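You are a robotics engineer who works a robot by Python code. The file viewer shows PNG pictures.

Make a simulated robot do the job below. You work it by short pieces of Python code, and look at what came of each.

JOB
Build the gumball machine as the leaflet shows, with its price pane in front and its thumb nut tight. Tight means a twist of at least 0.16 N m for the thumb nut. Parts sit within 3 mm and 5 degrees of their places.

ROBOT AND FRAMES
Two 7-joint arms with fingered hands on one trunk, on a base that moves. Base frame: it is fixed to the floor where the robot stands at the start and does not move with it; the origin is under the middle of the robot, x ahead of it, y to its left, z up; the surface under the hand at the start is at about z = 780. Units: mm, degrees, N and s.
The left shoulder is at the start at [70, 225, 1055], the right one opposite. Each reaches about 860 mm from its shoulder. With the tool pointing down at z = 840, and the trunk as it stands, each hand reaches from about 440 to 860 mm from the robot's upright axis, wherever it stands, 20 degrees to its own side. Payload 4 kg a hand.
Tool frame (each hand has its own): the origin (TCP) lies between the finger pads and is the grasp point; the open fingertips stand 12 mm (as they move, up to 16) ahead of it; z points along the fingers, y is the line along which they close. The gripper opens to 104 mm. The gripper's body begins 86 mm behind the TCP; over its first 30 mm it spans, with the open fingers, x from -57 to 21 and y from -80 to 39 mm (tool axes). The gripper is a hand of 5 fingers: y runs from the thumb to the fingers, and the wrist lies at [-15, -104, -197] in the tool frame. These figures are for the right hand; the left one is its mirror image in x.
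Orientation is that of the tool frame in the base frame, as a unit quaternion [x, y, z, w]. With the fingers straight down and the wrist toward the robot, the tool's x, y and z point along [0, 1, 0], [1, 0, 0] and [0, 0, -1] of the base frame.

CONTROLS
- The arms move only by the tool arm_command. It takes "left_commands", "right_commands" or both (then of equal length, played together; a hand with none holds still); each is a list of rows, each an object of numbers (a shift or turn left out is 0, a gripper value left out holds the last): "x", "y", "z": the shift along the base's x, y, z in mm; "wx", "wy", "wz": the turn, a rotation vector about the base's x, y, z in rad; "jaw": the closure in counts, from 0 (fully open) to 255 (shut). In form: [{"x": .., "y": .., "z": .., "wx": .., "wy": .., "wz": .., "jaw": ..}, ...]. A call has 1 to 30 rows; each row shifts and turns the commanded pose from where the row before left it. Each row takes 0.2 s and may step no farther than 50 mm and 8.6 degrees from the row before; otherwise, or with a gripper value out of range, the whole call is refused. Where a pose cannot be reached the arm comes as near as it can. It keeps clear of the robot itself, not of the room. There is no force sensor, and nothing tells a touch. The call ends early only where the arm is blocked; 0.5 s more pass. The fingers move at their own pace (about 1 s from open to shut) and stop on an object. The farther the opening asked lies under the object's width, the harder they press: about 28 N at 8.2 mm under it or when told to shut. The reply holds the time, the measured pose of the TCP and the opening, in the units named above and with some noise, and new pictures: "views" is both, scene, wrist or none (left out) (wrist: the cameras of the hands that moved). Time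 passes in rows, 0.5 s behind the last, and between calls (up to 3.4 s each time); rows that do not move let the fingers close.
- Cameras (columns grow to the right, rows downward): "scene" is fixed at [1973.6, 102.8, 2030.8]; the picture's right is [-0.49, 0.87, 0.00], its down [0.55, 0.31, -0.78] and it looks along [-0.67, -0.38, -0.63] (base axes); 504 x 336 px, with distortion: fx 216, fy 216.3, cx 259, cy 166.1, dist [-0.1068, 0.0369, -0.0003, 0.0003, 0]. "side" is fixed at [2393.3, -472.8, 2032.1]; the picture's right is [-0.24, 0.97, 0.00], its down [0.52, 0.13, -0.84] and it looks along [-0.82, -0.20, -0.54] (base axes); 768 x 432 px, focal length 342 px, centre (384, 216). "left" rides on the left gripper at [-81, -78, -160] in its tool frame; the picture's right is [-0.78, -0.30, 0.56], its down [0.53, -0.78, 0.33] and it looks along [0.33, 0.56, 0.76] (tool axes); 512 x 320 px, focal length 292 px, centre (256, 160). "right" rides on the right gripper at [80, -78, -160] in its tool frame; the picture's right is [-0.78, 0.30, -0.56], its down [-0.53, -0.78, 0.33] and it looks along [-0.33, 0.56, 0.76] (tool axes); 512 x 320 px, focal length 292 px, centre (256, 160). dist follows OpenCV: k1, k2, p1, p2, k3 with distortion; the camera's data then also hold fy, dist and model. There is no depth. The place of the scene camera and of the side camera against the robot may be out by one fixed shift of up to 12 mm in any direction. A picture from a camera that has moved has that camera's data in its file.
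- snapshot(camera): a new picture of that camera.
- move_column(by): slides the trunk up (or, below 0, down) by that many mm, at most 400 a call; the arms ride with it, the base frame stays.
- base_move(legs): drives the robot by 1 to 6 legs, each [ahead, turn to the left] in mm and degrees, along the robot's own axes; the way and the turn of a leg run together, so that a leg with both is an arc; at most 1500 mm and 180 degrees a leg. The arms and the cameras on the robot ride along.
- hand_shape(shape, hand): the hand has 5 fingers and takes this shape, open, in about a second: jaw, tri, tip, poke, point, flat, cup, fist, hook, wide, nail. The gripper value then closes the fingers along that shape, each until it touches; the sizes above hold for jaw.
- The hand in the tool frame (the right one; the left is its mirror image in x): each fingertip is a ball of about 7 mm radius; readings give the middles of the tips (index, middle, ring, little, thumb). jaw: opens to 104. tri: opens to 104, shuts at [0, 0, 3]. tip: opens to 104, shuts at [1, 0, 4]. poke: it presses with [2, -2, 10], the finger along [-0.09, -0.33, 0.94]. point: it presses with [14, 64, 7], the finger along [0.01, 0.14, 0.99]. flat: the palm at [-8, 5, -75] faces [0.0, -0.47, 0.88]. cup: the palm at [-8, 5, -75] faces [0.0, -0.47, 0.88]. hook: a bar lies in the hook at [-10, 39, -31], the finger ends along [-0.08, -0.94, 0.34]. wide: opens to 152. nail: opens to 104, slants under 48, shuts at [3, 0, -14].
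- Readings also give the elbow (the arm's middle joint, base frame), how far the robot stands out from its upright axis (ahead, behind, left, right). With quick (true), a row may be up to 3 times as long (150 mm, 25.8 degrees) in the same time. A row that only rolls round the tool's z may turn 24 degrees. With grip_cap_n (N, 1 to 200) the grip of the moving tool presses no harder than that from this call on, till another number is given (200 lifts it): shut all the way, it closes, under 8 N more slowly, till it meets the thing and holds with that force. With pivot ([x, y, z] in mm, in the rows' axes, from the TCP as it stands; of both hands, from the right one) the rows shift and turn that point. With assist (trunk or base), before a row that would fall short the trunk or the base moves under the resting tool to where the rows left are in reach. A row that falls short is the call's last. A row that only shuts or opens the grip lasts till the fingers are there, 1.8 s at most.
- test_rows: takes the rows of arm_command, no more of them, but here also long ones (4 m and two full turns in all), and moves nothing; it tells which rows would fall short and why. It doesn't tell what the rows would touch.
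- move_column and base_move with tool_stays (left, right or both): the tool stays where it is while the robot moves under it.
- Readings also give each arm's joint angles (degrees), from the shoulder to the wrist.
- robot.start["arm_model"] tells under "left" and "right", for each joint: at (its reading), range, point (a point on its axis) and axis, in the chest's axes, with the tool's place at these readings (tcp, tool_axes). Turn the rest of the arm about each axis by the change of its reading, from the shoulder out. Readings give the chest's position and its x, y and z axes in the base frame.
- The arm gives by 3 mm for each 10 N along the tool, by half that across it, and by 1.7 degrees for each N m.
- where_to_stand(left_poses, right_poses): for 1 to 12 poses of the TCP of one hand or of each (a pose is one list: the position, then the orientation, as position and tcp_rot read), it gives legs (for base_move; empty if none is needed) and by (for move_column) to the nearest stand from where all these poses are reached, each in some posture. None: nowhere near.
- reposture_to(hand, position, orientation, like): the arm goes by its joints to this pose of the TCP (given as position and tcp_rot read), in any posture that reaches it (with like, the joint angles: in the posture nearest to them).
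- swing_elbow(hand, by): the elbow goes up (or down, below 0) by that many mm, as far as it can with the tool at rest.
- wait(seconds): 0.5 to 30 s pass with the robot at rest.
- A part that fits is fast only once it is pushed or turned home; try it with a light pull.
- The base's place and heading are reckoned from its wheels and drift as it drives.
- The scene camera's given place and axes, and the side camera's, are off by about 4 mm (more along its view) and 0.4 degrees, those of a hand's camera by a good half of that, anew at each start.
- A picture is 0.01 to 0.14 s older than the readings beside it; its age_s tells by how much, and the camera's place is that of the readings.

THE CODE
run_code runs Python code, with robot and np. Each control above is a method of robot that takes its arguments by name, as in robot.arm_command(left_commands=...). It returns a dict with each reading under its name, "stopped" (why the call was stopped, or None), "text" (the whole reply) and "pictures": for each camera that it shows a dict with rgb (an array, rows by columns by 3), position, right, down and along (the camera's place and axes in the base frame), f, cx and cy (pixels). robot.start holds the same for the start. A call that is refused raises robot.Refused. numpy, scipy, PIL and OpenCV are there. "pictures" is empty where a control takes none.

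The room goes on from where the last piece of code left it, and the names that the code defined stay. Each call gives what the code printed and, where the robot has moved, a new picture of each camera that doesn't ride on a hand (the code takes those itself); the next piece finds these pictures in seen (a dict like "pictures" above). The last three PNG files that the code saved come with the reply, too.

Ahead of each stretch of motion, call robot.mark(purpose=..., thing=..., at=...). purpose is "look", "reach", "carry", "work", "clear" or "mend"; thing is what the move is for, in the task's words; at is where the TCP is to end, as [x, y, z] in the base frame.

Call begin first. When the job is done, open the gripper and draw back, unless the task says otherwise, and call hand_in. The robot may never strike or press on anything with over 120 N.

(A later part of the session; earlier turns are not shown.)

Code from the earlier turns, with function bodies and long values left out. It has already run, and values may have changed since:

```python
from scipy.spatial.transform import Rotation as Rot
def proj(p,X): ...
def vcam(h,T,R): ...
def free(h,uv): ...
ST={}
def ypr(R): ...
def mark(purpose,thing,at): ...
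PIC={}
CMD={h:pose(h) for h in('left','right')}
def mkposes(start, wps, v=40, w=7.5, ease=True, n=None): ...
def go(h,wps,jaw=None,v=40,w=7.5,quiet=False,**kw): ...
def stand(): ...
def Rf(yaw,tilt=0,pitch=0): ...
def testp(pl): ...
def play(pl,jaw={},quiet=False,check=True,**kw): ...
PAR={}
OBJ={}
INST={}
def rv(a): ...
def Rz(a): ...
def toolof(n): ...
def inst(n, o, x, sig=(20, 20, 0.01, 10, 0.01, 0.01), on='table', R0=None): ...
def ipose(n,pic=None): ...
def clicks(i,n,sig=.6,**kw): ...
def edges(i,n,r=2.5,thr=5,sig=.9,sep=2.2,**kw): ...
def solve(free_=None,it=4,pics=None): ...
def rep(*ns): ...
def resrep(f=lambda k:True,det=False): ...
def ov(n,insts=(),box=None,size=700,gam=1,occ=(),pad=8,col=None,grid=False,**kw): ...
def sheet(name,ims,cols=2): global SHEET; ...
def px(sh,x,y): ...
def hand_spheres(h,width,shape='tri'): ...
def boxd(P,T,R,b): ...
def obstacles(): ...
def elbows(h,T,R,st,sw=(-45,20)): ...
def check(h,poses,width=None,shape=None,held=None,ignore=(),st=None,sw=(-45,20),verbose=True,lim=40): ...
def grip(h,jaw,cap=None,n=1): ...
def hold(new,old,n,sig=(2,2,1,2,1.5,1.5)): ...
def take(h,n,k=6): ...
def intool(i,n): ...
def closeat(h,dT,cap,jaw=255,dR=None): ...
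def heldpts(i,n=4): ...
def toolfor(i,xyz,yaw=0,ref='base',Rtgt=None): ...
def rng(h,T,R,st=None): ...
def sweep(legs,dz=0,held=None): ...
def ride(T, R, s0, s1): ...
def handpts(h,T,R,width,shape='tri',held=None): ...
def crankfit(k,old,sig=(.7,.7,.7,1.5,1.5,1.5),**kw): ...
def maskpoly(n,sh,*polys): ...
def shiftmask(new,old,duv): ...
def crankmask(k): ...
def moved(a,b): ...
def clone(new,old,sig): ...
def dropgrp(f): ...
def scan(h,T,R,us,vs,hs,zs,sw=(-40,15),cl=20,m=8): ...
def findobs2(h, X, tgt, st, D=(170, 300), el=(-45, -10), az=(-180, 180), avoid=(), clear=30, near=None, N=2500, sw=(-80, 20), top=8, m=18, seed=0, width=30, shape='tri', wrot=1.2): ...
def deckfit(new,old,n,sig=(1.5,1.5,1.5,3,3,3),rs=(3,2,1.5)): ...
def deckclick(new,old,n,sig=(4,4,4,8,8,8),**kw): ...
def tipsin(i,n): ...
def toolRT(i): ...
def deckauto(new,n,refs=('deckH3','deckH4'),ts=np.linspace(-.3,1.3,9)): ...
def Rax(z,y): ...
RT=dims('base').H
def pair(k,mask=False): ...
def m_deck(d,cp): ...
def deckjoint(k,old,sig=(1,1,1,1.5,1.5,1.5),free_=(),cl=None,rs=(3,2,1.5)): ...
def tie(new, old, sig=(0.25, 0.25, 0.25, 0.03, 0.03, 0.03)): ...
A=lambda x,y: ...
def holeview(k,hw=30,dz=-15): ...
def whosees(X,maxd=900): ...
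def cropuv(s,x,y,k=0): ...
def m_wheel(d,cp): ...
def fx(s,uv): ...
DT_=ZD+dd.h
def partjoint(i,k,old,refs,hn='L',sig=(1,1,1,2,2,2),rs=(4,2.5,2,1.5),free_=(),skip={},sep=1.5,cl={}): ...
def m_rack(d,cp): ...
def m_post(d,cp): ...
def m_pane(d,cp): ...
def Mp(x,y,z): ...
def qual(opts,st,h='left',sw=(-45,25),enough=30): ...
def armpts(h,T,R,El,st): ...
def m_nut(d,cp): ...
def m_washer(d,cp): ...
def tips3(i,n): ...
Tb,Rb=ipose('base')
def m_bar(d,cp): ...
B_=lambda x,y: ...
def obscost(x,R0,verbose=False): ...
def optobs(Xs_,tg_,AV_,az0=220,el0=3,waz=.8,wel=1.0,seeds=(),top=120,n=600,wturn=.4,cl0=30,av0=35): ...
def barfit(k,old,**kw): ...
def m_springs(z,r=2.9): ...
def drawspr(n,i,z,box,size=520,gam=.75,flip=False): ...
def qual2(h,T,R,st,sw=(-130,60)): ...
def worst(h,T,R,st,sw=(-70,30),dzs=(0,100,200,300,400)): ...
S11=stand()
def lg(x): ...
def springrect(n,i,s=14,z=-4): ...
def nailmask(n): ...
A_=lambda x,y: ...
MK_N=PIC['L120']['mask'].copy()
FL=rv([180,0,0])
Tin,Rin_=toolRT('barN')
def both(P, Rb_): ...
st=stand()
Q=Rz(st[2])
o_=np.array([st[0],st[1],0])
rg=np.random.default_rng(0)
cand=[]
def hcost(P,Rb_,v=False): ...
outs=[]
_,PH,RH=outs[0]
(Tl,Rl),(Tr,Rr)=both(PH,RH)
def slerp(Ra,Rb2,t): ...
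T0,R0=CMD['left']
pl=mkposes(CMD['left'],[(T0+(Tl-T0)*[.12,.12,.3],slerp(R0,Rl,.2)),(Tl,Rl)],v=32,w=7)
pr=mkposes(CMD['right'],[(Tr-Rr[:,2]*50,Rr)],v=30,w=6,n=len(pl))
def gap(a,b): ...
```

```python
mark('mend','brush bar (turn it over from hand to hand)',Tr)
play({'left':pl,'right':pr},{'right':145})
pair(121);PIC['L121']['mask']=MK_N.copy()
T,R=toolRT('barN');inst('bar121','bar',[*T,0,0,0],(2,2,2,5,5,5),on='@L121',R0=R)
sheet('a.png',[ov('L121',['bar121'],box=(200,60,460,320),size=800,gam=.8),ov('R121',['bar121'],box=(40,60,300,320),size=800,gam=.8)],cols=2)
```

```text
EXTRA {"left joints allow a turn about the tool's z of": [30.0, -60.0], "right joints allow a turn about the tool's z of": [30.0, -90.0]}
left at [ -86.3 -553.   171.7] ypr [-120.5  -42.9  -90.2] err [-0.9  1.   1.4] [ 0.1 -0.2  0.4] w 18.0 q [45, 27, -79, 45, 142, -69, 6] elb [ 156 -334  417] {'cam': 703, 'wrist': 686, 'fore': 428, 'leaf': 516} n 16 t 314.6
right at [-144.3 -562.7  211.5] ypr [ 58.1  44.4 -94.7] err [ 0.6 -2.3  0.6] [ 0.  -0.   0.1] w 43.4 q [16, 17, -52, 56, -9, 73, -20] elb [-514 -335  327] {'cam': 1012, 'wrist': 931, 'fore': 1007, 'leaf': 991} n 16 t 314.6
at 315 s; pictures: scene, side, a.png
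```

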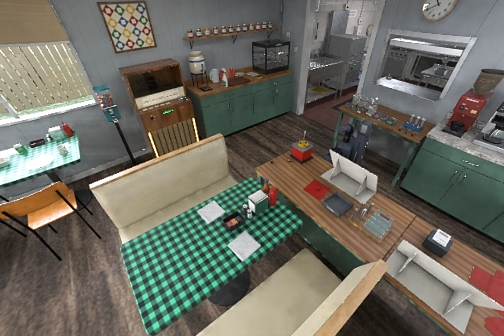

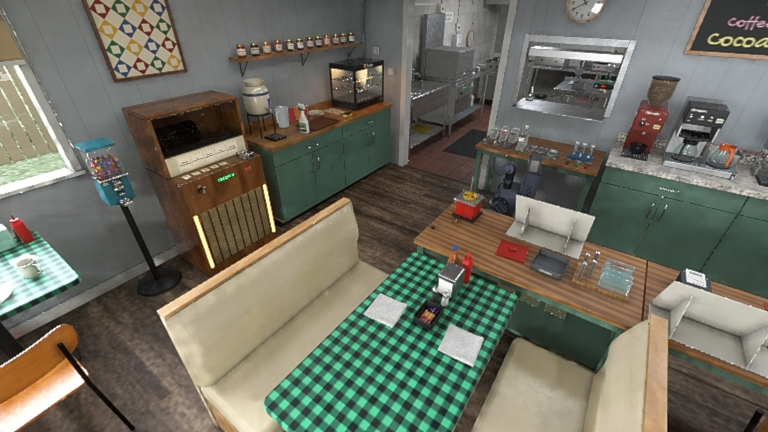

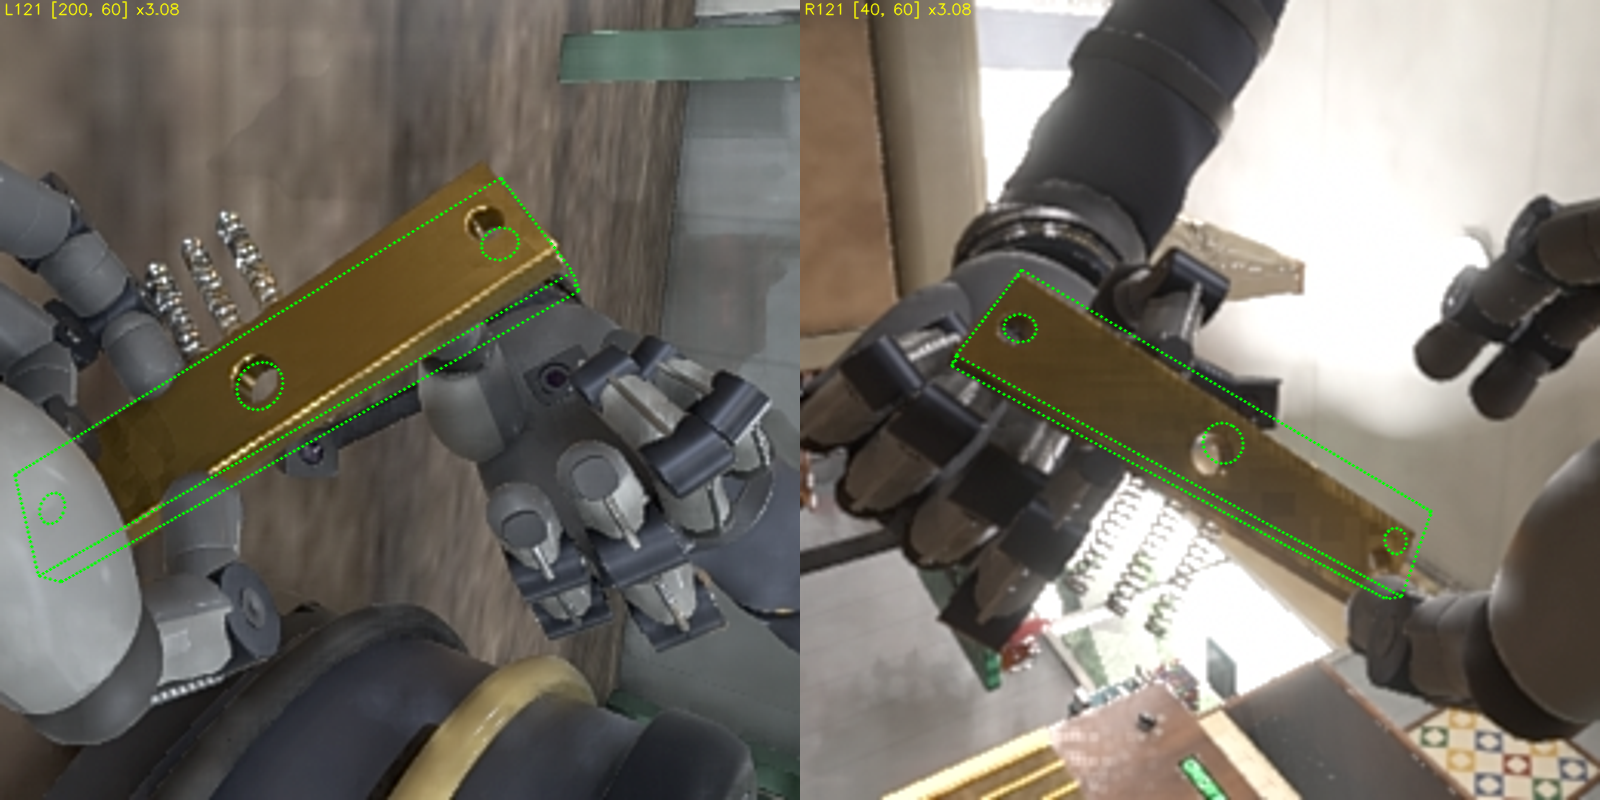

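```python
A_=lambda x,y:px('a',x,y)
clicks('bar121','L121',hole=A_(254,378),hL=A_(484,222),tFL=A_(484,162),tBL=A_(558,243));clicks('bar121','R121',sig=1.2,uhole=A_(1213,452),uR=A_(1018,328))
solve(['p_bar121','pic_R121','pic_L121'],it=4)
maskpoly('R121','a',[(1060,590),(1130,460),(1235,520),(1160,650)],[(1340,590),(1440,570),(1440,720),(1340,700)])
for r_ in(2.5,2,1.5):
    for n in('L121','R121'): edges('bar121',n,r=r_,sep=1.5)
    solve(['p_bar121','pic_R121','pic_L121'],it=2)
rep('p_bar121','pic_R121','pic_L121');resrep(lambda k:k[0]=='bar121');print(intool('bar121','L121'));tips3('bar121','L121')
def flipinst(new,old,sig):
    T,R=toolRT(old);inst(new,'bar',[*(T+R@[0,0,-8]),0,0,0],sig,on=INST[old]['on'],R0=R@FL)
flipinst('barT','bar121',(1,1,1,1,1,1));print('right tool in true frame',intool('barT','R121'))
sheet('a.png',[ov('L121',['bar121'],box=(200,60,460,320),size=800,gam=.8),ov('R121',['barT'],box=(40,60,300,320),size=800,gam=.8)],cols=2)
sheet('b.png',[springrect(*q) for q in[('L121','bar121'),('R121','barT'),('L107','bar0')]],cols=3)
```

```text
p_bar121 [-24.71   0.54 -12.36  -2.88   3.8   -2.04] +- [0.09 0.21 0.4  0.25 0.39 0.5 ]
pic_R121 [-0.19  0.56  0.83  0.01 -0.01 -0.  ] +- [0.56 0.51 0.51 0.08 0.09 0.09]
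pic_L121 [ 0.19 -0.56 -0.83 -0.   -0.01  0.01] +- [0.56 0.51 0.51 0.08 0.09 0.09]
('bar121', 'L121', 'c') 8 med|r| 0.12 ; ('bar121', 'R121', 'c') 4 med|r| 0.16 ; ('bar121', 'L121', 'e') 273 med|r| 0.26 ; ('bar121', 'R121', 'e') 304 med|r| 0.28 ; 
(array([ -2.37, -23.81, -13.81]), array([175.83,   4.86,  -3.43]))
tips in part [[-16.9, -20.0, 0.7], [4.8, -37.4, 44.0], [17.5, -23.3, -0.7]]
right tool in true frame (array([ -0.09, -34.5 ,  49.31]), array([ 2.65,  3.86, -2.26]))
at 315 s; pictures: a.png, b.png
```

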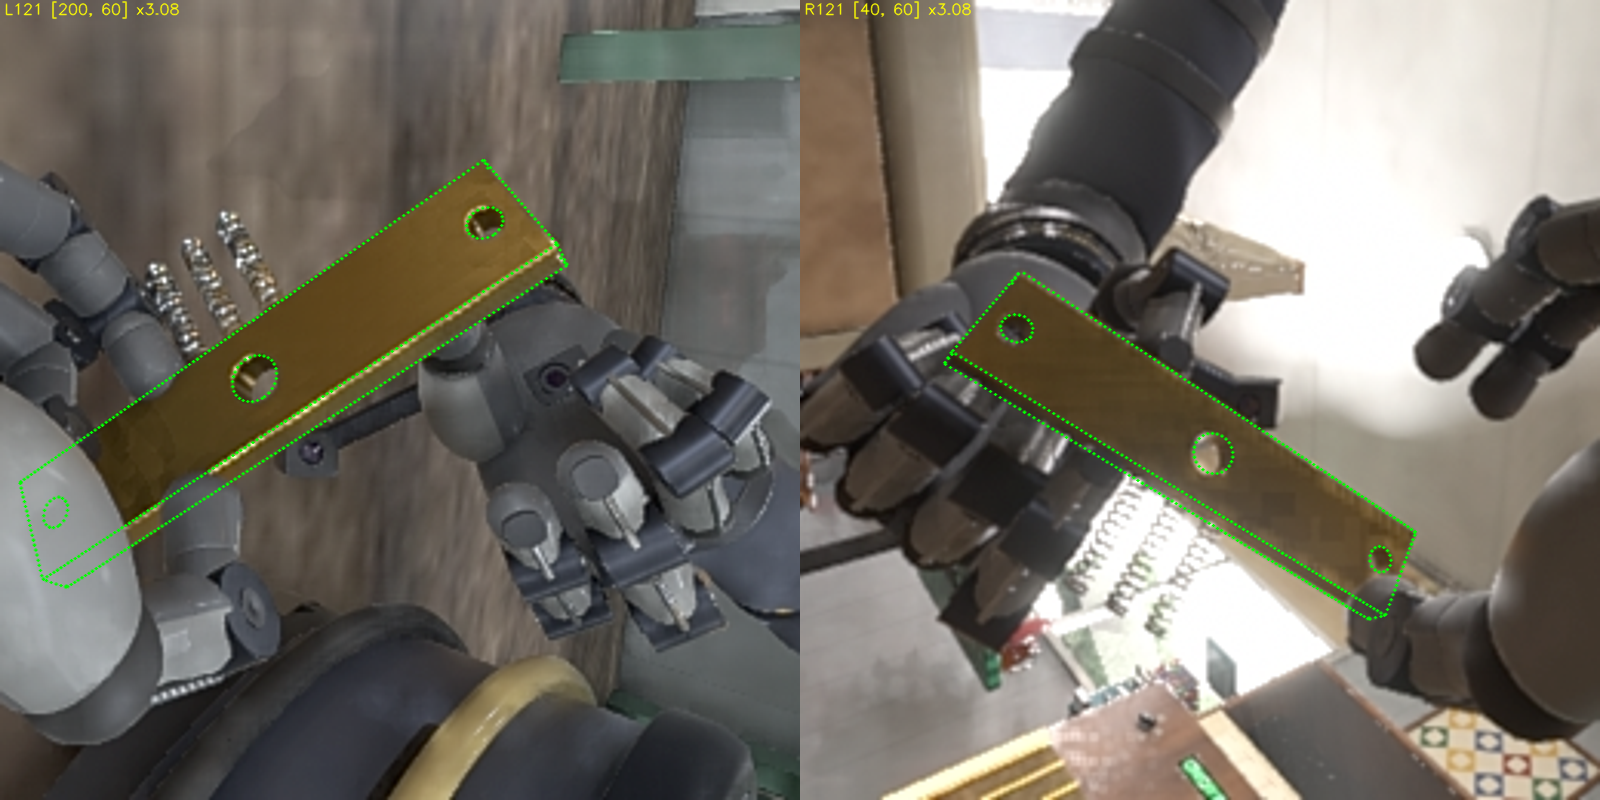

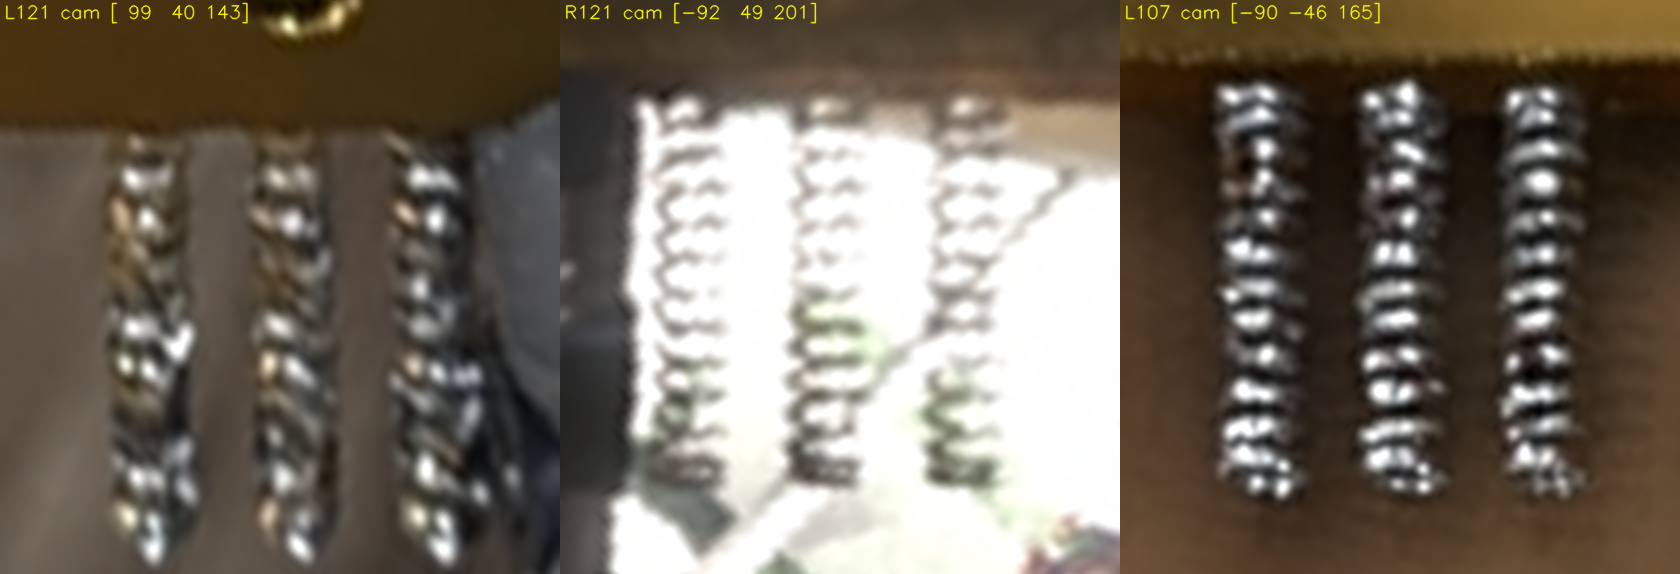

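```python
_mb=m_bar
def m_bar2(d,cp):
    g=_mb(d,cp);g['p'].update({'eL':(-40.3,10,-1.3),'eM':(-40.3,0,-1.3),'eR':(-40.3,-10,-1.3)});return g
OBJ['bar']['fn']=m_bar2
clicks('bar121','L121',sig=.35,hole=A_(254,378),hL=A_(484,222),tFL=A_(484,162),tBL=A_(558,243),eL=A_(226,211),eM=A_(188,238),eR=A_(154,263))
for r_ in(2,1.5):
    solve(['p_bar121','pic_R121','pic_L121'],it=3)
    for n in('L121','R121'): edges('bar121',n,r=r_,sep=1.5,sig=1.5)
solve(['p_bar121','pic_R121','pic_L121'],it=3);resrep(lambda k:k[0]=='bar121',det=True)
print(intool('bar121','L121'));tips3('bar121','L121');flipinst('barT','bar121',(1,1,1,1,1,1));print('right tool in true frame',intool('barT','R121'))
def aimtool(h,n,i,xyz,Rl):
    # command that puts the tool (seen in picture n) at xyz,Rl of instance i
    Tt,Rt_=toolof(n);T,R=ipose(i,n);Tc,Rc=PIC[n]['cmd'];Q=Rz(-PAR['st_%s'%PIC[n]['st']]['x'][2]);return Tc+Q@(T+R@np.array(xyz,float)-Tt),Q@(R@Rl@Rt_.T)@Q.T@Rc
Tg,Rg=aimtool('right','R121','barT',[0,-35.5,-2.3],Rf(0,0,0))
go('right',[(Tg-Rg[:,2]*22,Rg),(Tg,Rg)],v=16,w=5)
pair(122);PIC['L122']['mask']=MK_N.copy()
T,R=toolRT('bar121');inst('bar122','bar',[*T,0,0,0],(1,1,1,3,3,3),on='@L122',R0=R)
sheet('a.png',[ov('L122',['bar122'],box=(200,60,460,320),size=800,gam=.8),ov('R122',['bar122'],box=(40,60,300,320),size=800,gam=.8)],cols=2)
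```

```text
('bar121', 'L121', 'c') 14 med|r| 0.42 [ 0.1 -0.6  0.4  0.2 -0.  -1.2  0.   0.9 -0.5  0.8  0.2  0.4 -0.   0.5]; ('bar121', 'R121', 'c') 4 med|r| 0.26 [-0.   0.3 -0.8  0.2]; ('bar121', 'L121', 'e') {'otF': (-0.32, 45), 'otB': (0.33, 83), 'otL': (-0.36, 20), 'obB': (-0.46, 74), 'ovBL': (0.62, 1), 'hole': (0.27, 31), 'hL': (0.16, 21)}
('bar121', 'R121', 'e') {'otF': (-0.18, 60), 'obF': (0.21, 56), 'obB': (-0.67, 100), 'obR': (-0.0, 17), 'obL': (0.26, 9), 'uhole': (0.44, 25), 'uL': (-0.51, 16), 'uR': (0.22, 20)}

(array([ -1.08, -23.93, -13.75]), array([176.19,   1.88,  -3.9 ]))
tips in part [[-16.3, -20.3, -0.0], [3.1, -37.7, 44.3], [18.1, -23.4, 0.4]]
right tool in true frame (array([  2.36, -34.68,  49.23]), array([ 2.47,  0.9 , -1.93]))
EXTRA {"right joints allow a turn about the tool's z of": [20.0, -90.0]}
right at [-101.7 -593.9  210.6] ypr [ 56.9  47.2 -91.7] err [ 1.9 -2.4 -0.4] [ 0.3 -0.   0.2] w 43.4 q [22, 10, -53, 45, -9, 73, -16] elb [-468 -362  333] {'cam': 987, 'wrist': 911, 'fore': 973, 'leaf': 962} n 5 t 315.9
at 316 s; pictures: scene, side, a.png
```

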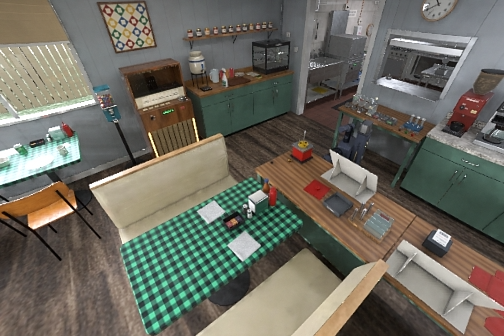

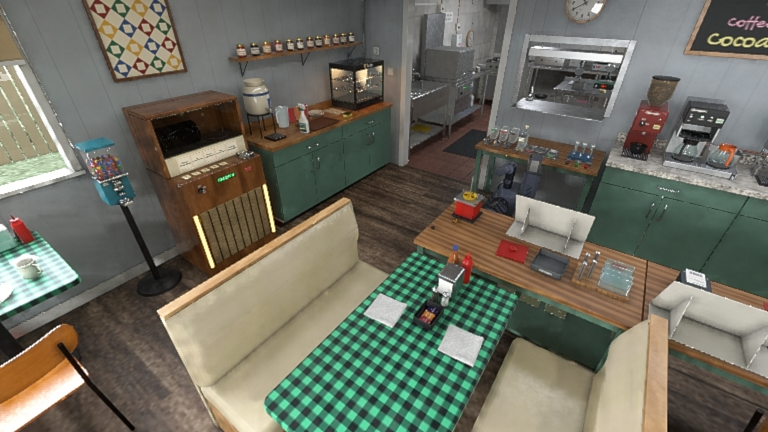

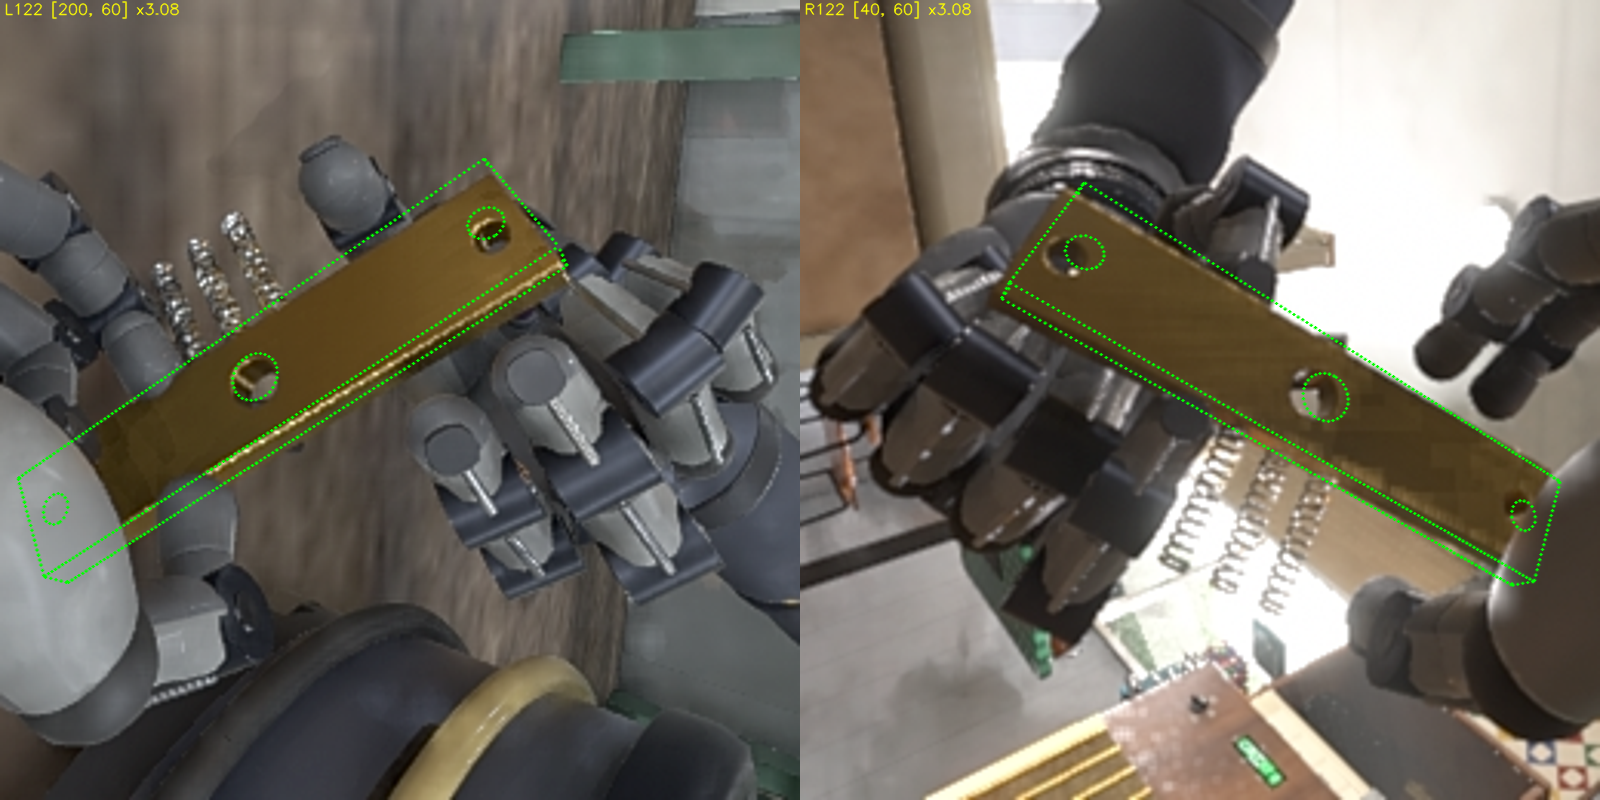

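```python
A_=lambda x,y:px('a',x,y)
clicks('bar122','L122',sig=.5,hole=A_(256,381),hL=A_(490,233),tFL=A_(490,172),eL=A_(233,212),eM=A_(196,239),eR=A_(161,263));clicks('bar122','R122',sig=1,uhole=A_(1315,396),uR=A_(1068,255),uL=A_(1520,510))
maskpoly('R122','a',[(1150,560),(1215,425),(1340,480),(1280,630)],[(1490,560),(1540,470),(1600,440),(1600,720),(1490,700)])
FR3=['p_bar122','pic_R122','pic_L122'];solve(FR3,it=4)
for r_ in(2.5,2,1.5):
    for n in('L122','R122'): edges('bar122',n,r=r_,sep=1.5)
    solve(FR3,it=2)
rep(*FR3);resrep(lambda k:k[0]=='bar122',det=True);print(intool('bar122','L122'));flipinst('barT','bar122',(1,1,1,1,1,1));print('right tool in true frame',intool('barT','R122'));tips3('barT','R122')
sheet('b.png',[springrect(*q) for q in[('L122','bar122'),('R122','barT'),('L107','bar0')]],cols=3)
sheet('a.png',[ov('L122',['bar122'],box=(200,60,460,320),size=800,gam=.8),ov('R122',['barT'],box=(40,60,300,320),size=800,gam=.8)],cols=2)
```

```text
Traceback (most recent call last):
  File "code259", line 3, in <module>
    maskpoly('R122','a',[(1150,560),(1215,425),(1340,480),(1280,630)],[(1490,560),(1540,470),(1600,440),(1600,720),(1490,700)])
    ~~~~~~~~^^^^^^^^^^^^^^^^^^^^^^^^^^^^^^^^^^^^^^^^^^^^^^^^^^^^^^^^^^^^^^^^^^^^^^^^^^^^^^^^^^^^^^^^^^^^^^^^^^^^^^^^^^^^^^^^^^^
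  File "code137", line 2, in maskpoly
    for q in polys: cv2.fillPoly(PIC[n]['mask'],[np.round([px(sh,*p) for p in q]).astype(np.int32)],0)
                                                           ~~^^^^^^^
IndexError: list index out of range
at 316 s; pictures: none, as the robot has not moved
```

```python
maskpoly('R122','a',[(1490,560),(1540,470),(1598,440),(1598,720),(1490,700)])
FR3=['p_bar122','pic_R122','pic_L122'];solve(FR3,it=4)
for r_ in(2.5,2,1.5):
    for n in('L122','R122'): edges('bar122',n,r=r_,sep=1.5)
    solve(FR3,it=2)
rep(*FR3);resrep(lambda k:k[0]=='bar122',det=True);print(intool('bar122','L122'));flipinst('barT','bar122',(1,1,1,1,1,1));print('right tool in true frame',intool('barT','R122'));tips3('barT','R122')
sheet('b.png',[springrect(*q) for q in[('L122','bar122'),('R122','barT'),('L107','bar0')]],cols=3)
sheet('a.png',[ov('L122',['bar122'],box=(200,60,460,320),size=800,gam=.8),ov('R122',['barT'],box=(40,60,300,320),size=800,gam=.8)],cols=2)
```

```text
p_bar122 [-24.2    0.2  -11.67   2.5    1.09  -0.6 ] +- [0.09 0.17 0.32 0.2  0.29 0.4 ]
pic_R122 [-0.6   0.18  0.86 -0.14  0.02 -0.02] +- [0.55 0.5  0.51 0.08 0.09 0.09]
pic_L122 [ 0.6  -0.18 -0.86  0.15 -0.01  0.03] +- [0.55 0.5  0.51 0.08 0.09 0.09]
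('bar122', 'L122', 'c') 12 med|r| 0.52 [-0.6  0.1  0.3  1.1  1.  -0.4 -0.   1.4  0.2  0.6  0.1  0.6]; ('bar122', 'R122', 'c') 6 med|r| 0.67 [ 0.  -1.  -0.3  0.2 -1.7 -2.2]; ('bar122', 'L122', 'e') {'otF': (-0.1, 45), 'otB': (0.27, 81), 'otL': (-0.16, 20), 'obB': (-0.1, 57), 'ovBL': (0.41, 1), 'hole': (0.08, 30), 'hL': (0.12, 23)}
('bar122', 'R122', 'e') {'otF': (-0.01, 76), 'obF': (0.22, 110), 'obB': (-0.41, 112), 'obR': (0.23, 21), 'uhole': (0.27, 30), 'uR': (0.06, 25)}

(array([ -0.96, -23.45, -13.1 ]), array([178.76,   2.82,  -3.43]))
right tool in true frame (array([ -2.08, -34.96,  -3.31]), array([-2.68,  0.95, -0.3 ]))
tips in part [[28.5, -27.7, -7.9], [26.5, -44.8, -6.5], [-31.5, -33.1, -6.6]]
at 316 s; pictures: b.png, a.png
```

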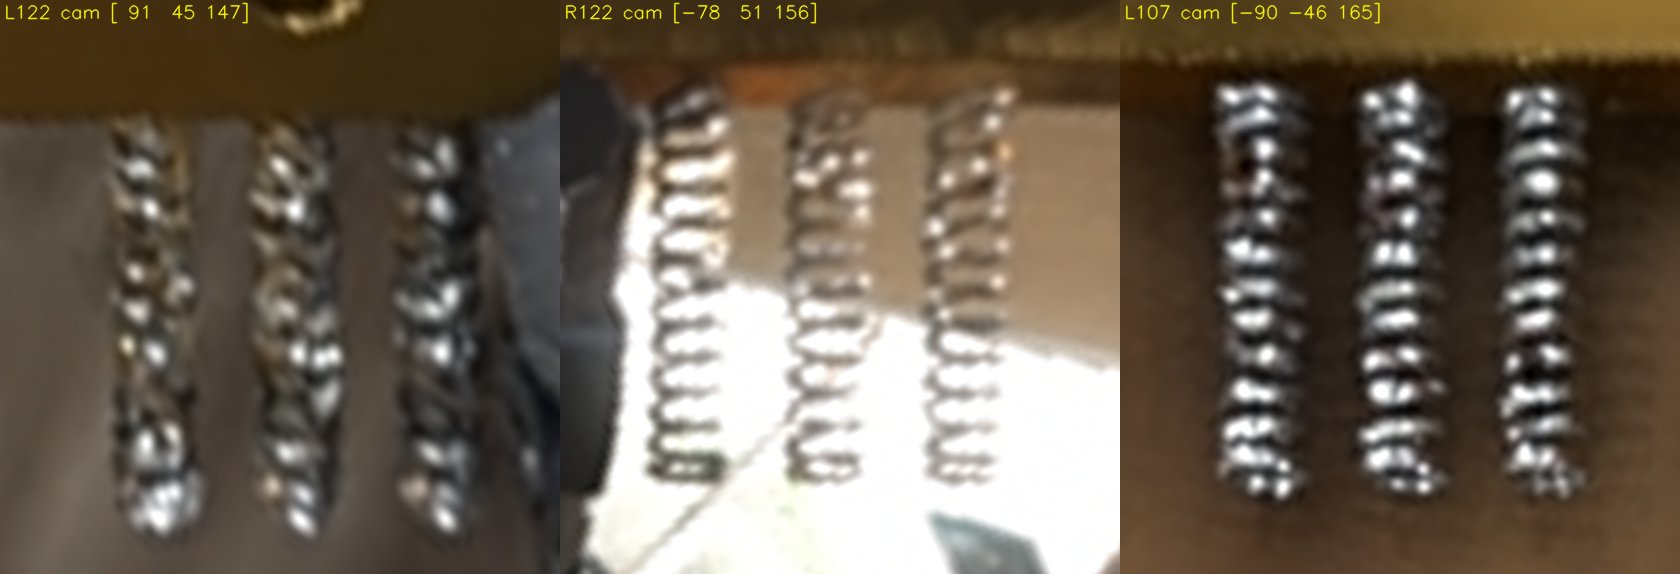

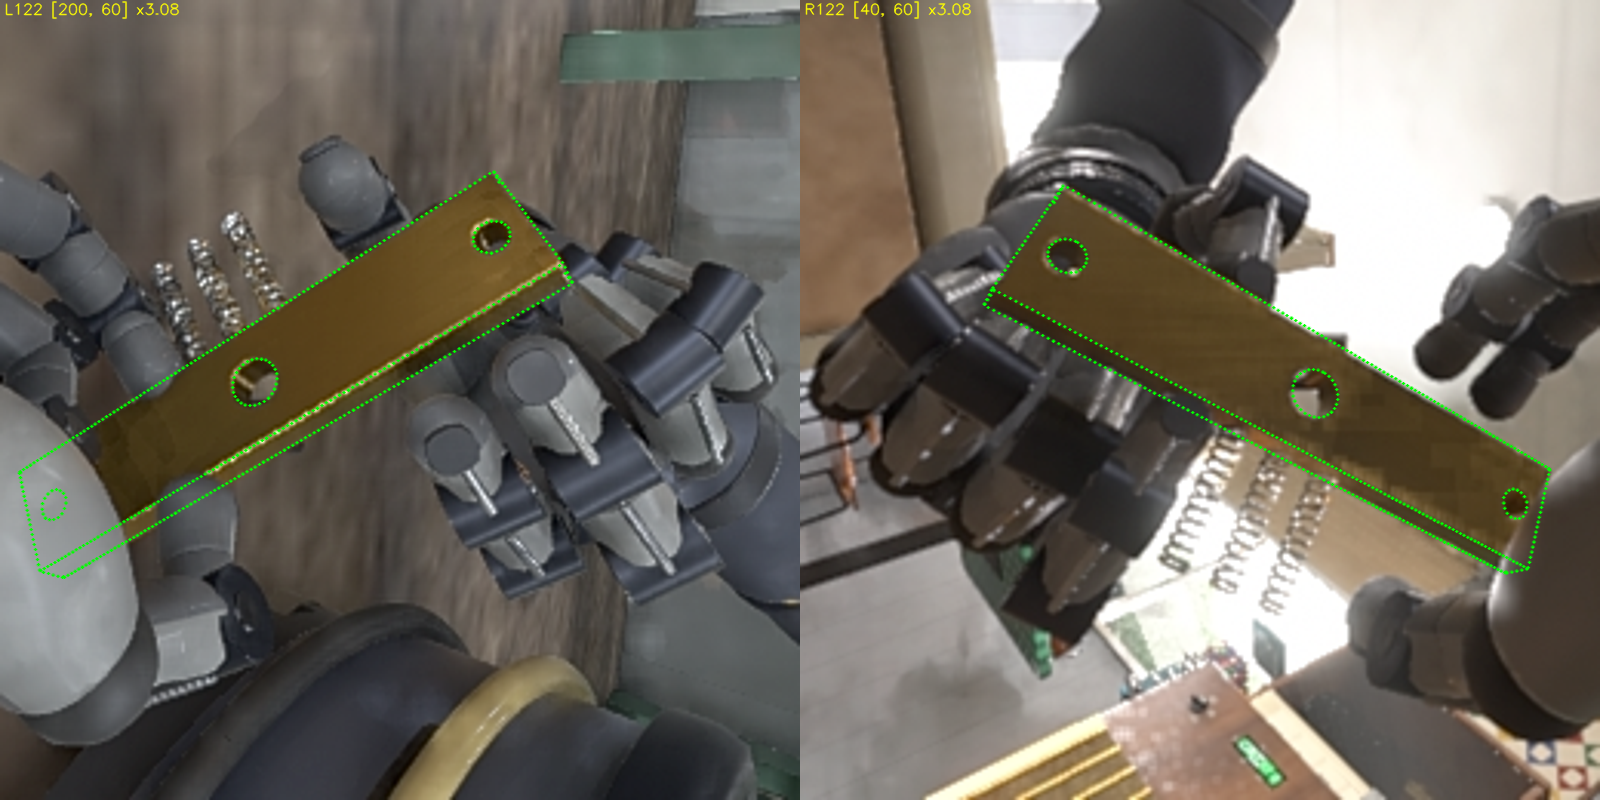

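```python
Tg,Rg=aimtool('right','R122','barT',[-.3,-35.3,-1.4],Rf(-1,0,0))
closeat('right',Tg-CMD['right'][0],22,dR=Rg@CMD['right'][1].T)
take('right','R123')
grip('left',150)
take('right','R124');take('left','L124')
hold('barR','barT','R122',(3,3,3,5,5,5))
sheet('a.png',[ov('R123',['barR'],box=(40,60,300,320),size=800,gam=.8),ov('R124',['barR'],box=(40,60,300,320),size=800,gam=.8)],cols=2)
sheet('b.png',[ov('L124',[],box=(200,60,460,320),size=800,gam=.8)])
```

```text
right w 17.7 [[8.9, 15.9, 4.2], [-8.6, 15.3, 4.3], [-25.1, -6.8, -60.7], [-35.6, -6.1, -66.6], [-0.2, -17.0, 4.0]] t 318.0 None
left w 43.7 [[-1.2, 28.7, -13.7], [8.7, -3.4, -47.6], [24.5, -7.3, -57.8], [35.1, -8.8, -63.3], [-1.1, -28.8, -14.7]] t 319.5 None {}
at 319 s; pictures: scene, side, a.png, b.png
```

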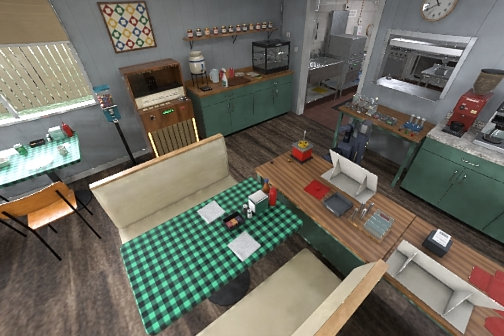

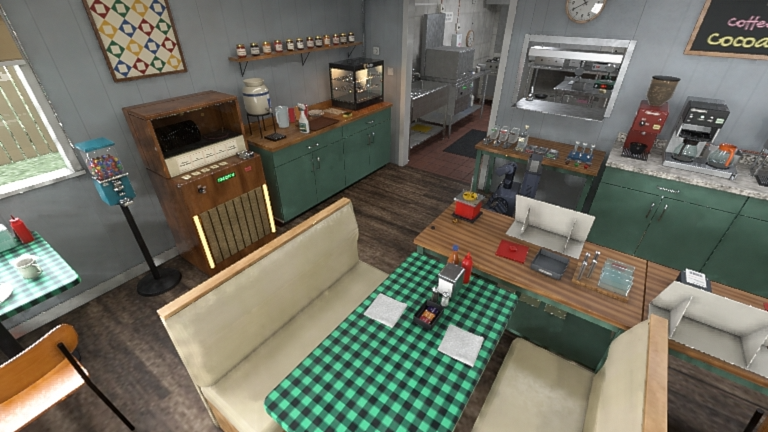

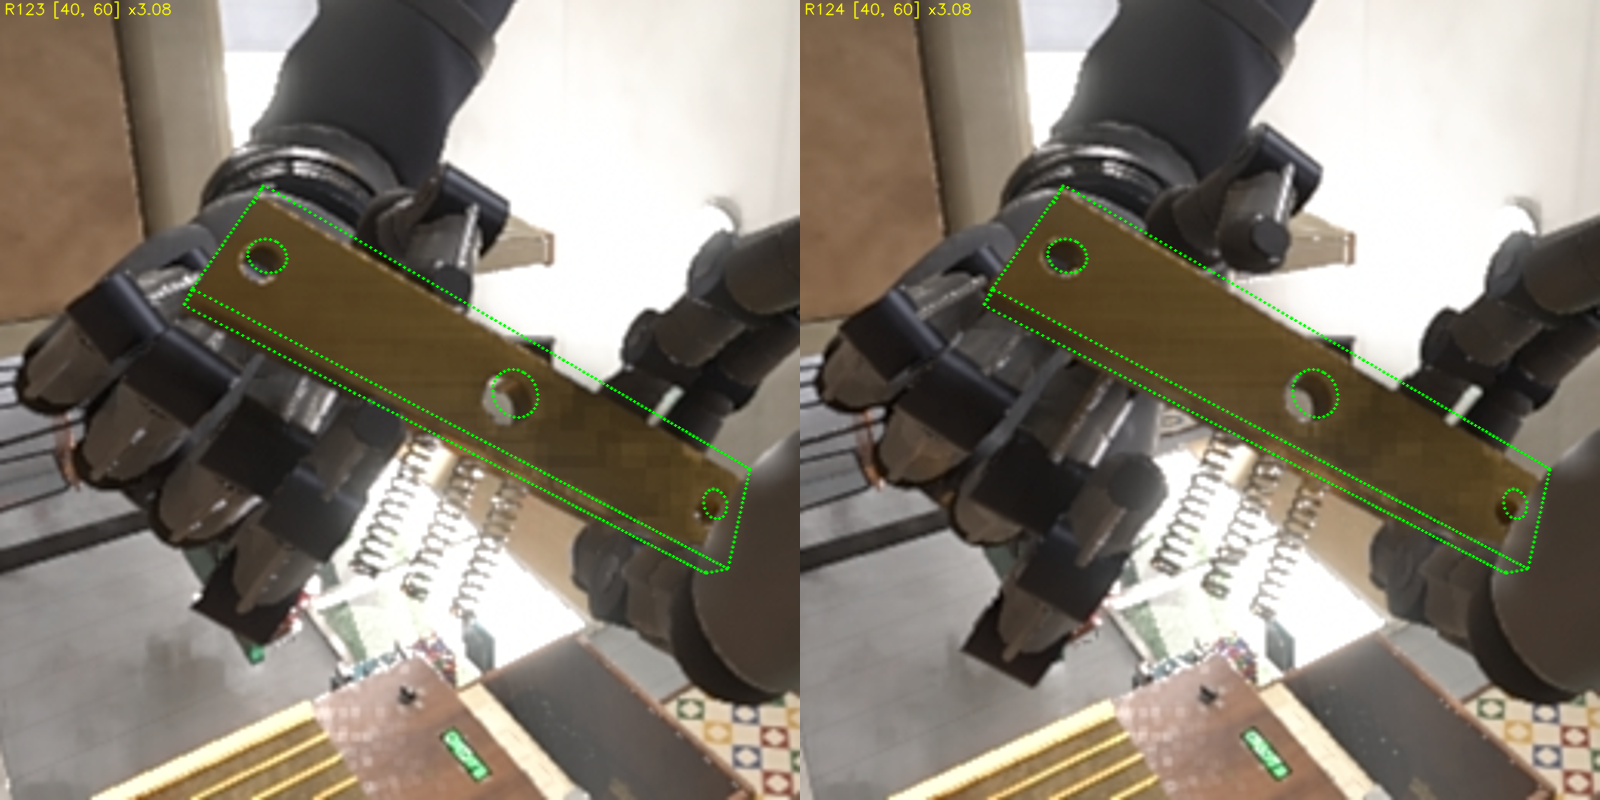

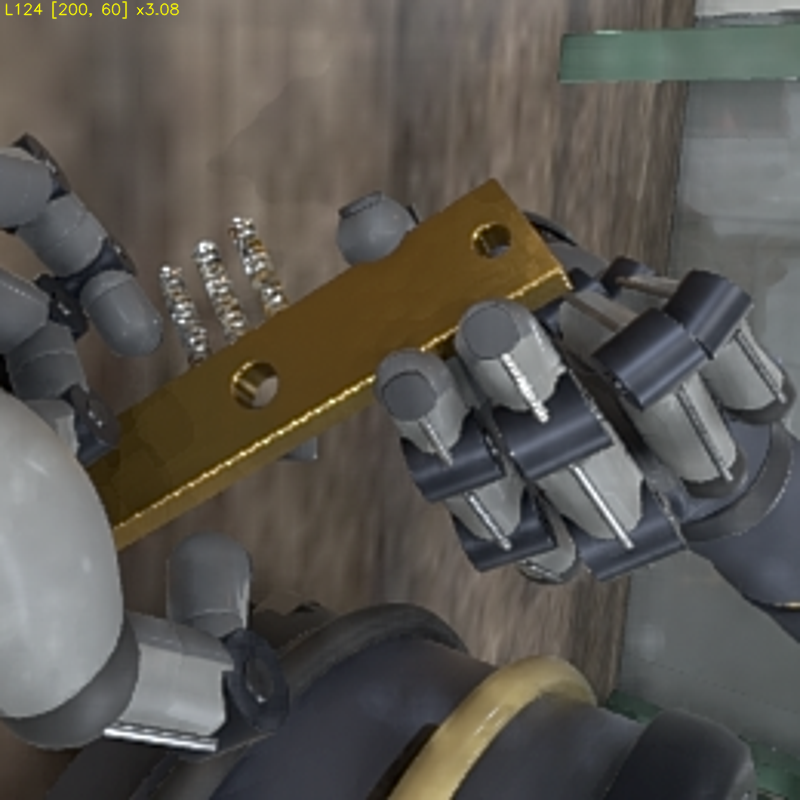

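```python
A_=lambda x,y:px('a',x,y);B_=lambda x,y:px('b',x,y)
T,R=toolRT('barR');inst('bar124','bar',[*T,0,0,0],(3,3,3,5,5,5),on='@R124',R0=R)
clicks('bar124','R124',hole=A_(1310,397),hL=A_(1064,257),sL=A_(1166,568),sM=A_(1215,591),sR=A_(1262,611));clicks('bar124','L124',uhole=B_(256,385),uR=B_(492,241),bFR=B_(494,178),bBR=B_(567,266))
maskpoly('R124','a',[(1140,570),(1215,425),(1340,480),(1275,630)],[(1360,510),(1440,530),(1490,560),(1540,470),(1598,440),(1598,720),(1360,700)],[(1400,380),(1430,300),(1560,300),(1530,440),(1470,445),(1450,415)]);MK_R=PIC['R124']['mask'].copy()
maskpoly('L124','b',[(370,345),(450,300),(540,290),(600,300),(600,560),(400,520)],[(150,260),(250,205),(300,305),(200,375)],[(330,190),(420,190),(420,240),(350,275)],[(0,250),(170,250),(170,360),(120,420),(130,600),(0,700)])
FR3=['p_bar124','pic_R124','pic_L124'];solve(FR3,it=4)
for r_ in(2.5,2,1.5):
    for n in('L124','R124'): edges('bar124',n,r=r_,sep=1.5)
    solve(FR3,it=2)
resrep(lambda k:k[0]=='bar124');print(intool('bar124','R124'));tips3('bar124','R124')
T,R=toolRT('bar124');inst('barR','bar',[*T,0,0,0],(1,1,1,2,2,2),on='tool',R0=R)
for z in(RT+25,DT_+36): q=toolfor('barR',[0,0,z]);print(q[0].round(),ypr(q[1]),rng('right',*q,S11))
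def optobs(h,Xs_,tg_,AV_,st_,az0=220,el0=3,waz=.8,wel=1.0,seeds=(),top=120,n=600,wturn=.4,cl0=30,av0=35,near=None,width=26,shape='tri',sw=(-80,20)):
    O_=obstacles();bs=[b for k,v in O_.items() for b in v if k not in('rampM','boxM','leg','apron')]+([(Mp(0,0,918),Rb,(-78,78,-78,78,0,top))] if top else []);S_=hand_spheres(h,width,shape);out=[];rg=np.random.default_rng(2);near=CMD[h][1] if near is None else near
    bs=[b for b in bs if np.linalg.norm(b[0][:2]-tg_[:2])<200 or b[2][3]>400]
    def cost(x,R0,verbose=False):
        T=x[:3];R=rv(x[3:])@R0;c=vcam(h,T,R);uv=proj(c,Xs_);f=free(h,uv)-np.clip(-uv,0,None).sum(1)-np.clip(uv-[511,319],0,None).sum(1);Pp=S_[:,:3]@R.T+T
        av=(np.linalg.norm(Pp[:,None]-AV_[None,:,:3],axis=2)-S_[:,3][:,None]-AV_[None,:,3]).min();cl=min((boxd(Pp,*b)-S_[:,3]).min() for b in bs)
        e=elbows(h,T,R,st_,sw);mg=-30 if e is None or not len(e[2]) else min(e[5].max(),e[3][:,3].min()-20);d=c['position']-tg_;D=np.linalg.norm(d);el=np.degrees(np.arcsin(d[2]/D));az=np.degrees(np.arctan2(d[1],d[0]));tn=np.degrees(Rot.from_matrix(R@near.T).magnitude())
        ac=99
        if mg>-30: t=np.linspace(0,1,8)[:,None,None];P=(e[1]+(e[2]-e[1])*t).reshape(-1,3);ac=(boxd(P,*O_['leaf'][0])-50).min()
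        if verbose: print(T.round(),ypr(R).round(),'cam',c['position'].round(),'D,el,az',round(D),round(el),round(az),'free',f.round(),'av',round(av),'cl',round(cl),'arm',round(ac),'mg',round(mg),'turn',round(tn),end=' ')
        return D+6*np.clip(6-f,0,None).sum()+5*max(0,av0-av)+5*max(0,cl0-cl)+3*max(0,25-ac)+5*max(0,15-mg)+waz*abs((az-az0+180)%360-180)+wel*abs(el-el0)+wturn*tn
    for T,R in seeds:
        x=np.r_[T,0,0,0];c0=cost(x,R)
        for it in range(n):
            y=x+rg.normal(size=6)*np.r_[[10]*3,[3]*3]*rg.choice([.3,1,2.5]);c1=cost(y,R)
            if c1<c0: x,c0=y,c1
        cost(x,R,True);print(round(c0));out.append((c0,x[:3],rv(x[3:])@R))
    return out
AVr=np.vstack([handpts('right',*toolfor('barR',[0,0,z]),20,held=heldpts('barR')) for z in(RT+20,RT-40,RT-80,DT_+36)])
SL=[(np.array([600,-190,960.]),Rf(-90,0,35)),(np.array([590,-200,980.]),Rf(-70,0,50)),(np.array([600,-230,980.]),Rf(-110,0,40)),(np.array([590,-150,950.]),Rf(-60,-20,30))]
ol=optobs('left',np.array([Mp(0,0,1085),Mp(0,0,1060),Mp(0,-52,950),Mp(0,52,950)]),Mp(0,0,1020),AVr,S11,az0=55,el0=15,waz=.4,wel=1.5,seeds=SL,top=0,near=Rf(-70,0,10),shape='nail',width=44,sw=(-50,20))
```

```text
('bar124', 'R124', 'c') 10 med|r| 0.38 ; ('bar124', 'L124', 'c') 8 med|r| 0.23 ; ('bar124', 'L124', 'e') 214 med|r| 0.30 ; ('bar124', 'R124', 'e') 275 med|r| 0.34 ; 
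(array([ -0.27, -35.46,  -1.95]), array([-0.95,  2.83,  0.98]))
tips in part [[16.0, -26.8, -5.2], [15.1, -44.2, -5.6], [-16.5, -33.4, -5.3]]
[ 450. -254. 1096.] [-3.08  2.83  0.98] sw -105..51 best 50 at 0 q=[75, 28, -94, 87, 63, -41, 24]
[ 450. -254.  952.] [-3.08  2.83  0.98] sw -115..41 best 43 at -10 q=[56, 21, -87, 69, 56, -31, 12]
[ 553. -212.  969.] [-63.  20. -38.] cam [ 523.  -78. 1108.] D,el,az 182 29 65 free [  7.  41. 114.   6.] av 59 cl 32 arm 34 mg 39 turn 38 222
[ 548. -221. 1005.] [-79.  32.   7.] cam [ 422.  -98. 1090.] D,el,az 146 29 105 free [10. 58. 79.  8.] av 35 cl 55 arm 30 mg 58 turn 24 196
[ 550. -184.  973.] [-131.    9.   23.] cam [ 508.  -23. 1076.] D,el,az 213 15 75 free [ 8. 27. 42. 86.] av 36 cl 42 arm 72 mg 53 turn 61 246
[ 536. -226.  983.] [-74.  33. -27.] cam [ 490.  -70. 1092.] D,el,az 172 25 77 free [  7.  63. 116.   6.] av 37 cl 34 arm 29 mg 42 turn 36 210
at 319 s; pictures: none, as the robot has not moved
```

```python
OL=(ol[1][1],ol[1][2]);sF=stand();sUp=(*sF[:3],1429.6)
RL11=(np.array([565,-170,1125.]),Rf(-75,10,20));RR11=(np.array([405,-300,1125.]),Rf(-12,0,3))
RLf=ride(*RL11,S11,sF);RRf=ride(*RR11,S11,sF);print(RLf[0].round(),RRf[0].round(),rng('left',*RLf),rng('right',*RRf))
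T0,R0=CMD['left'];pl=mkposes(CMD['left'],[(T0-R0[:,2]*35,R0),(T0-R0[:,2]*90+[30,30,40],slerp(R0,RLf[1],.25)),RLf],v=35,w=7.5)
T1,R1=CMD['right'];pr=[CMD['right']]*2+mkposes(CMD['right'],[(T1-R1[:,2]*25+[-15,-15,25],slerp(R1,RRf[1],.15)),RRf],n=max(len(pl)-2,15));pl=pl+[pl[-1]]*(len(pr)-len(pl));print(len(pl),len(pr))
print([round(gap(handpts('left',*a,44,'nail'),handpts('right',*b,18,held=heldpts('barR')))) for a,b in zip(pl,pr)])
check('left',pl,width=44,shape='nail',sw=(-70,30),lim=80);print(testp({'left':pl,'right':pr}))
print(max(np.degrees(Rot.from_matrix(b[1]@a[1].T).magnitude()) for a,b in zip(pr,pr[1:])),max(np.degrees(Rot.from_matrix(b[1]@a[1].T).magnitude()) for a,b in zip(pl,pl[1:])))
print(worst('left',*RLf,sF,dzs=range(0,801,100)))
```

```text
[  -5. -686.  324.] [-210. -713.  324.] sw -107..42 best 36 at -70 q=[19, 14, -18, 108, 14, -63, -4] sw -109..47 best 49 at 2 q=[80, 37, -96, 95, 59, -43, 35]
17 17
[9, 27, 60, 93, 116, 124, 130, 136, 141, 145, 148, 149, 149, 147, 138, 118, 113]
check 17 {'arm-leg': (12, 10, ''), 'arm-apron': (14, 10, ''), 'arm-table': (34, 11, '')}
True
7.095765090406292 7.451154569239365
(36, 107, 13)
at 319 s; pictures: scene, side
```

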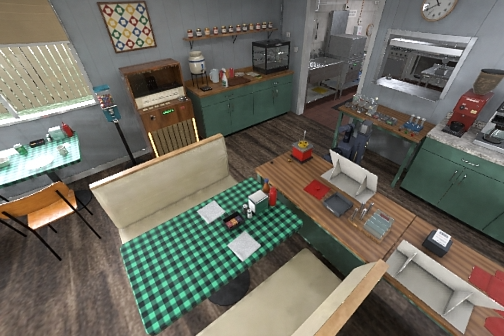

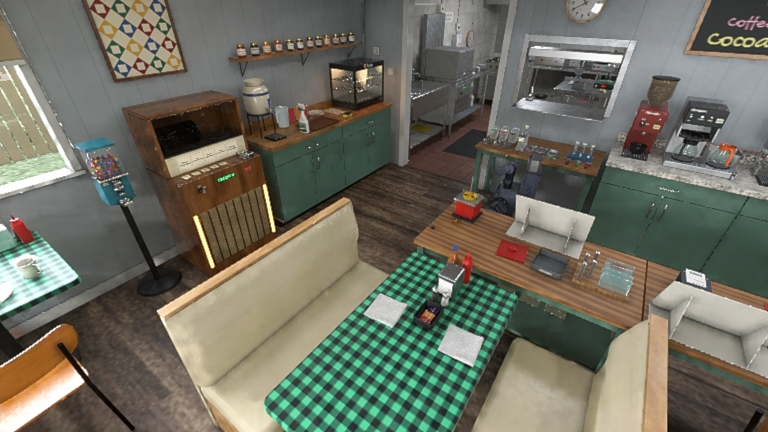

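```python
mark('mend','brush bar',[450,-254,955])
play({'left':pl,'right':pr})
take('right','R125');PIC['R125']['mask']=MK_R.copy();clone('barR2','barR',(1.5,1.5,1,3,3,3))
for r_ in(3,2,1.5): edges('barR2','R125',r=r_,sep=1.5);solve(['p_barR2'],it=2,pics=['R125'])
print(intool('barR2','R125'));tips3('barR2','R125')
print([sweep([[0,0]],dz=d) for d in(0,100,200,300,400,600,800)])
sheet('a.png',[ov('R125',['barR2'],box=(40,60,300,320),size=800,gam=.8)],cols=1)
sheet('b.png',[springrect(*q) for q in[('R125','barR2'),('L110','barH'),('L107','bar0')]],cols=3)
```

```text
EXTRA {"left joints allow a turn about the tool's z of": [40.0, -100.0], "right joints allow a turn about the tool's z of": [90.0, -120.0]}
left at [  -5.4 -686.4  323.6] ypr [-106.8   20.     9.7] err [-0.2 -0.3 -0.2] [ 0.1  0.3 -0.4] w 43.7 q [64, 47, -86, 108, 16, -47, 59] elb [ 251 -317  526] {'cam': 579, 'wrist': 562, 'fore': 284, 'leaf': 413} n 17 t 323.4
right at [-207.6 -714.3  322.4] ypr [-43.6   3.1   0. ] err [ 1.9 -1.  -1.4] [-0.  -0.1 -0.1] w 16.7 q [52, 30, -56, 94, 48, -64, 16] elb [-560 -481  454] {'cam': 790, 'wrist': 860, 'fore': 852, 'leaf': 937} n 17 t 323.4
(array([ -0.5 , -35.14,  -0.6 ]), array([1.28, 1.86, 2.02]))
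tips in part [[15.3, -25.7, -4.0], [14.3, -43.4, -4.9], [-16.8, -33.7, -3.7]]
sweep ends [-243. -112.] -79.8 {'left arm-leg': 40}
sweep ends [-243. -112.] -79.8 {'left arm-table': 50, 'left arm-leg': 40, 'left arm-apron': 37}
sweep ends [-243. -112.] -79.8 {'left arm-table': 19, 'left arm-leg': 40, 'left arm-apron': 37}
sweep ends [-243. -112.] -79.8 {'left arm-table': 32}
sweep ends [-243. -112.] -79.8 {}
sweep ends [-243. -112.] -79.8 {}
sweep ends [-243. -112.] -79.8 {}
[40, 37, 19, 32, 99, 99, 99]
at 323 s; pictures: scene, side, a.png, b.png
```

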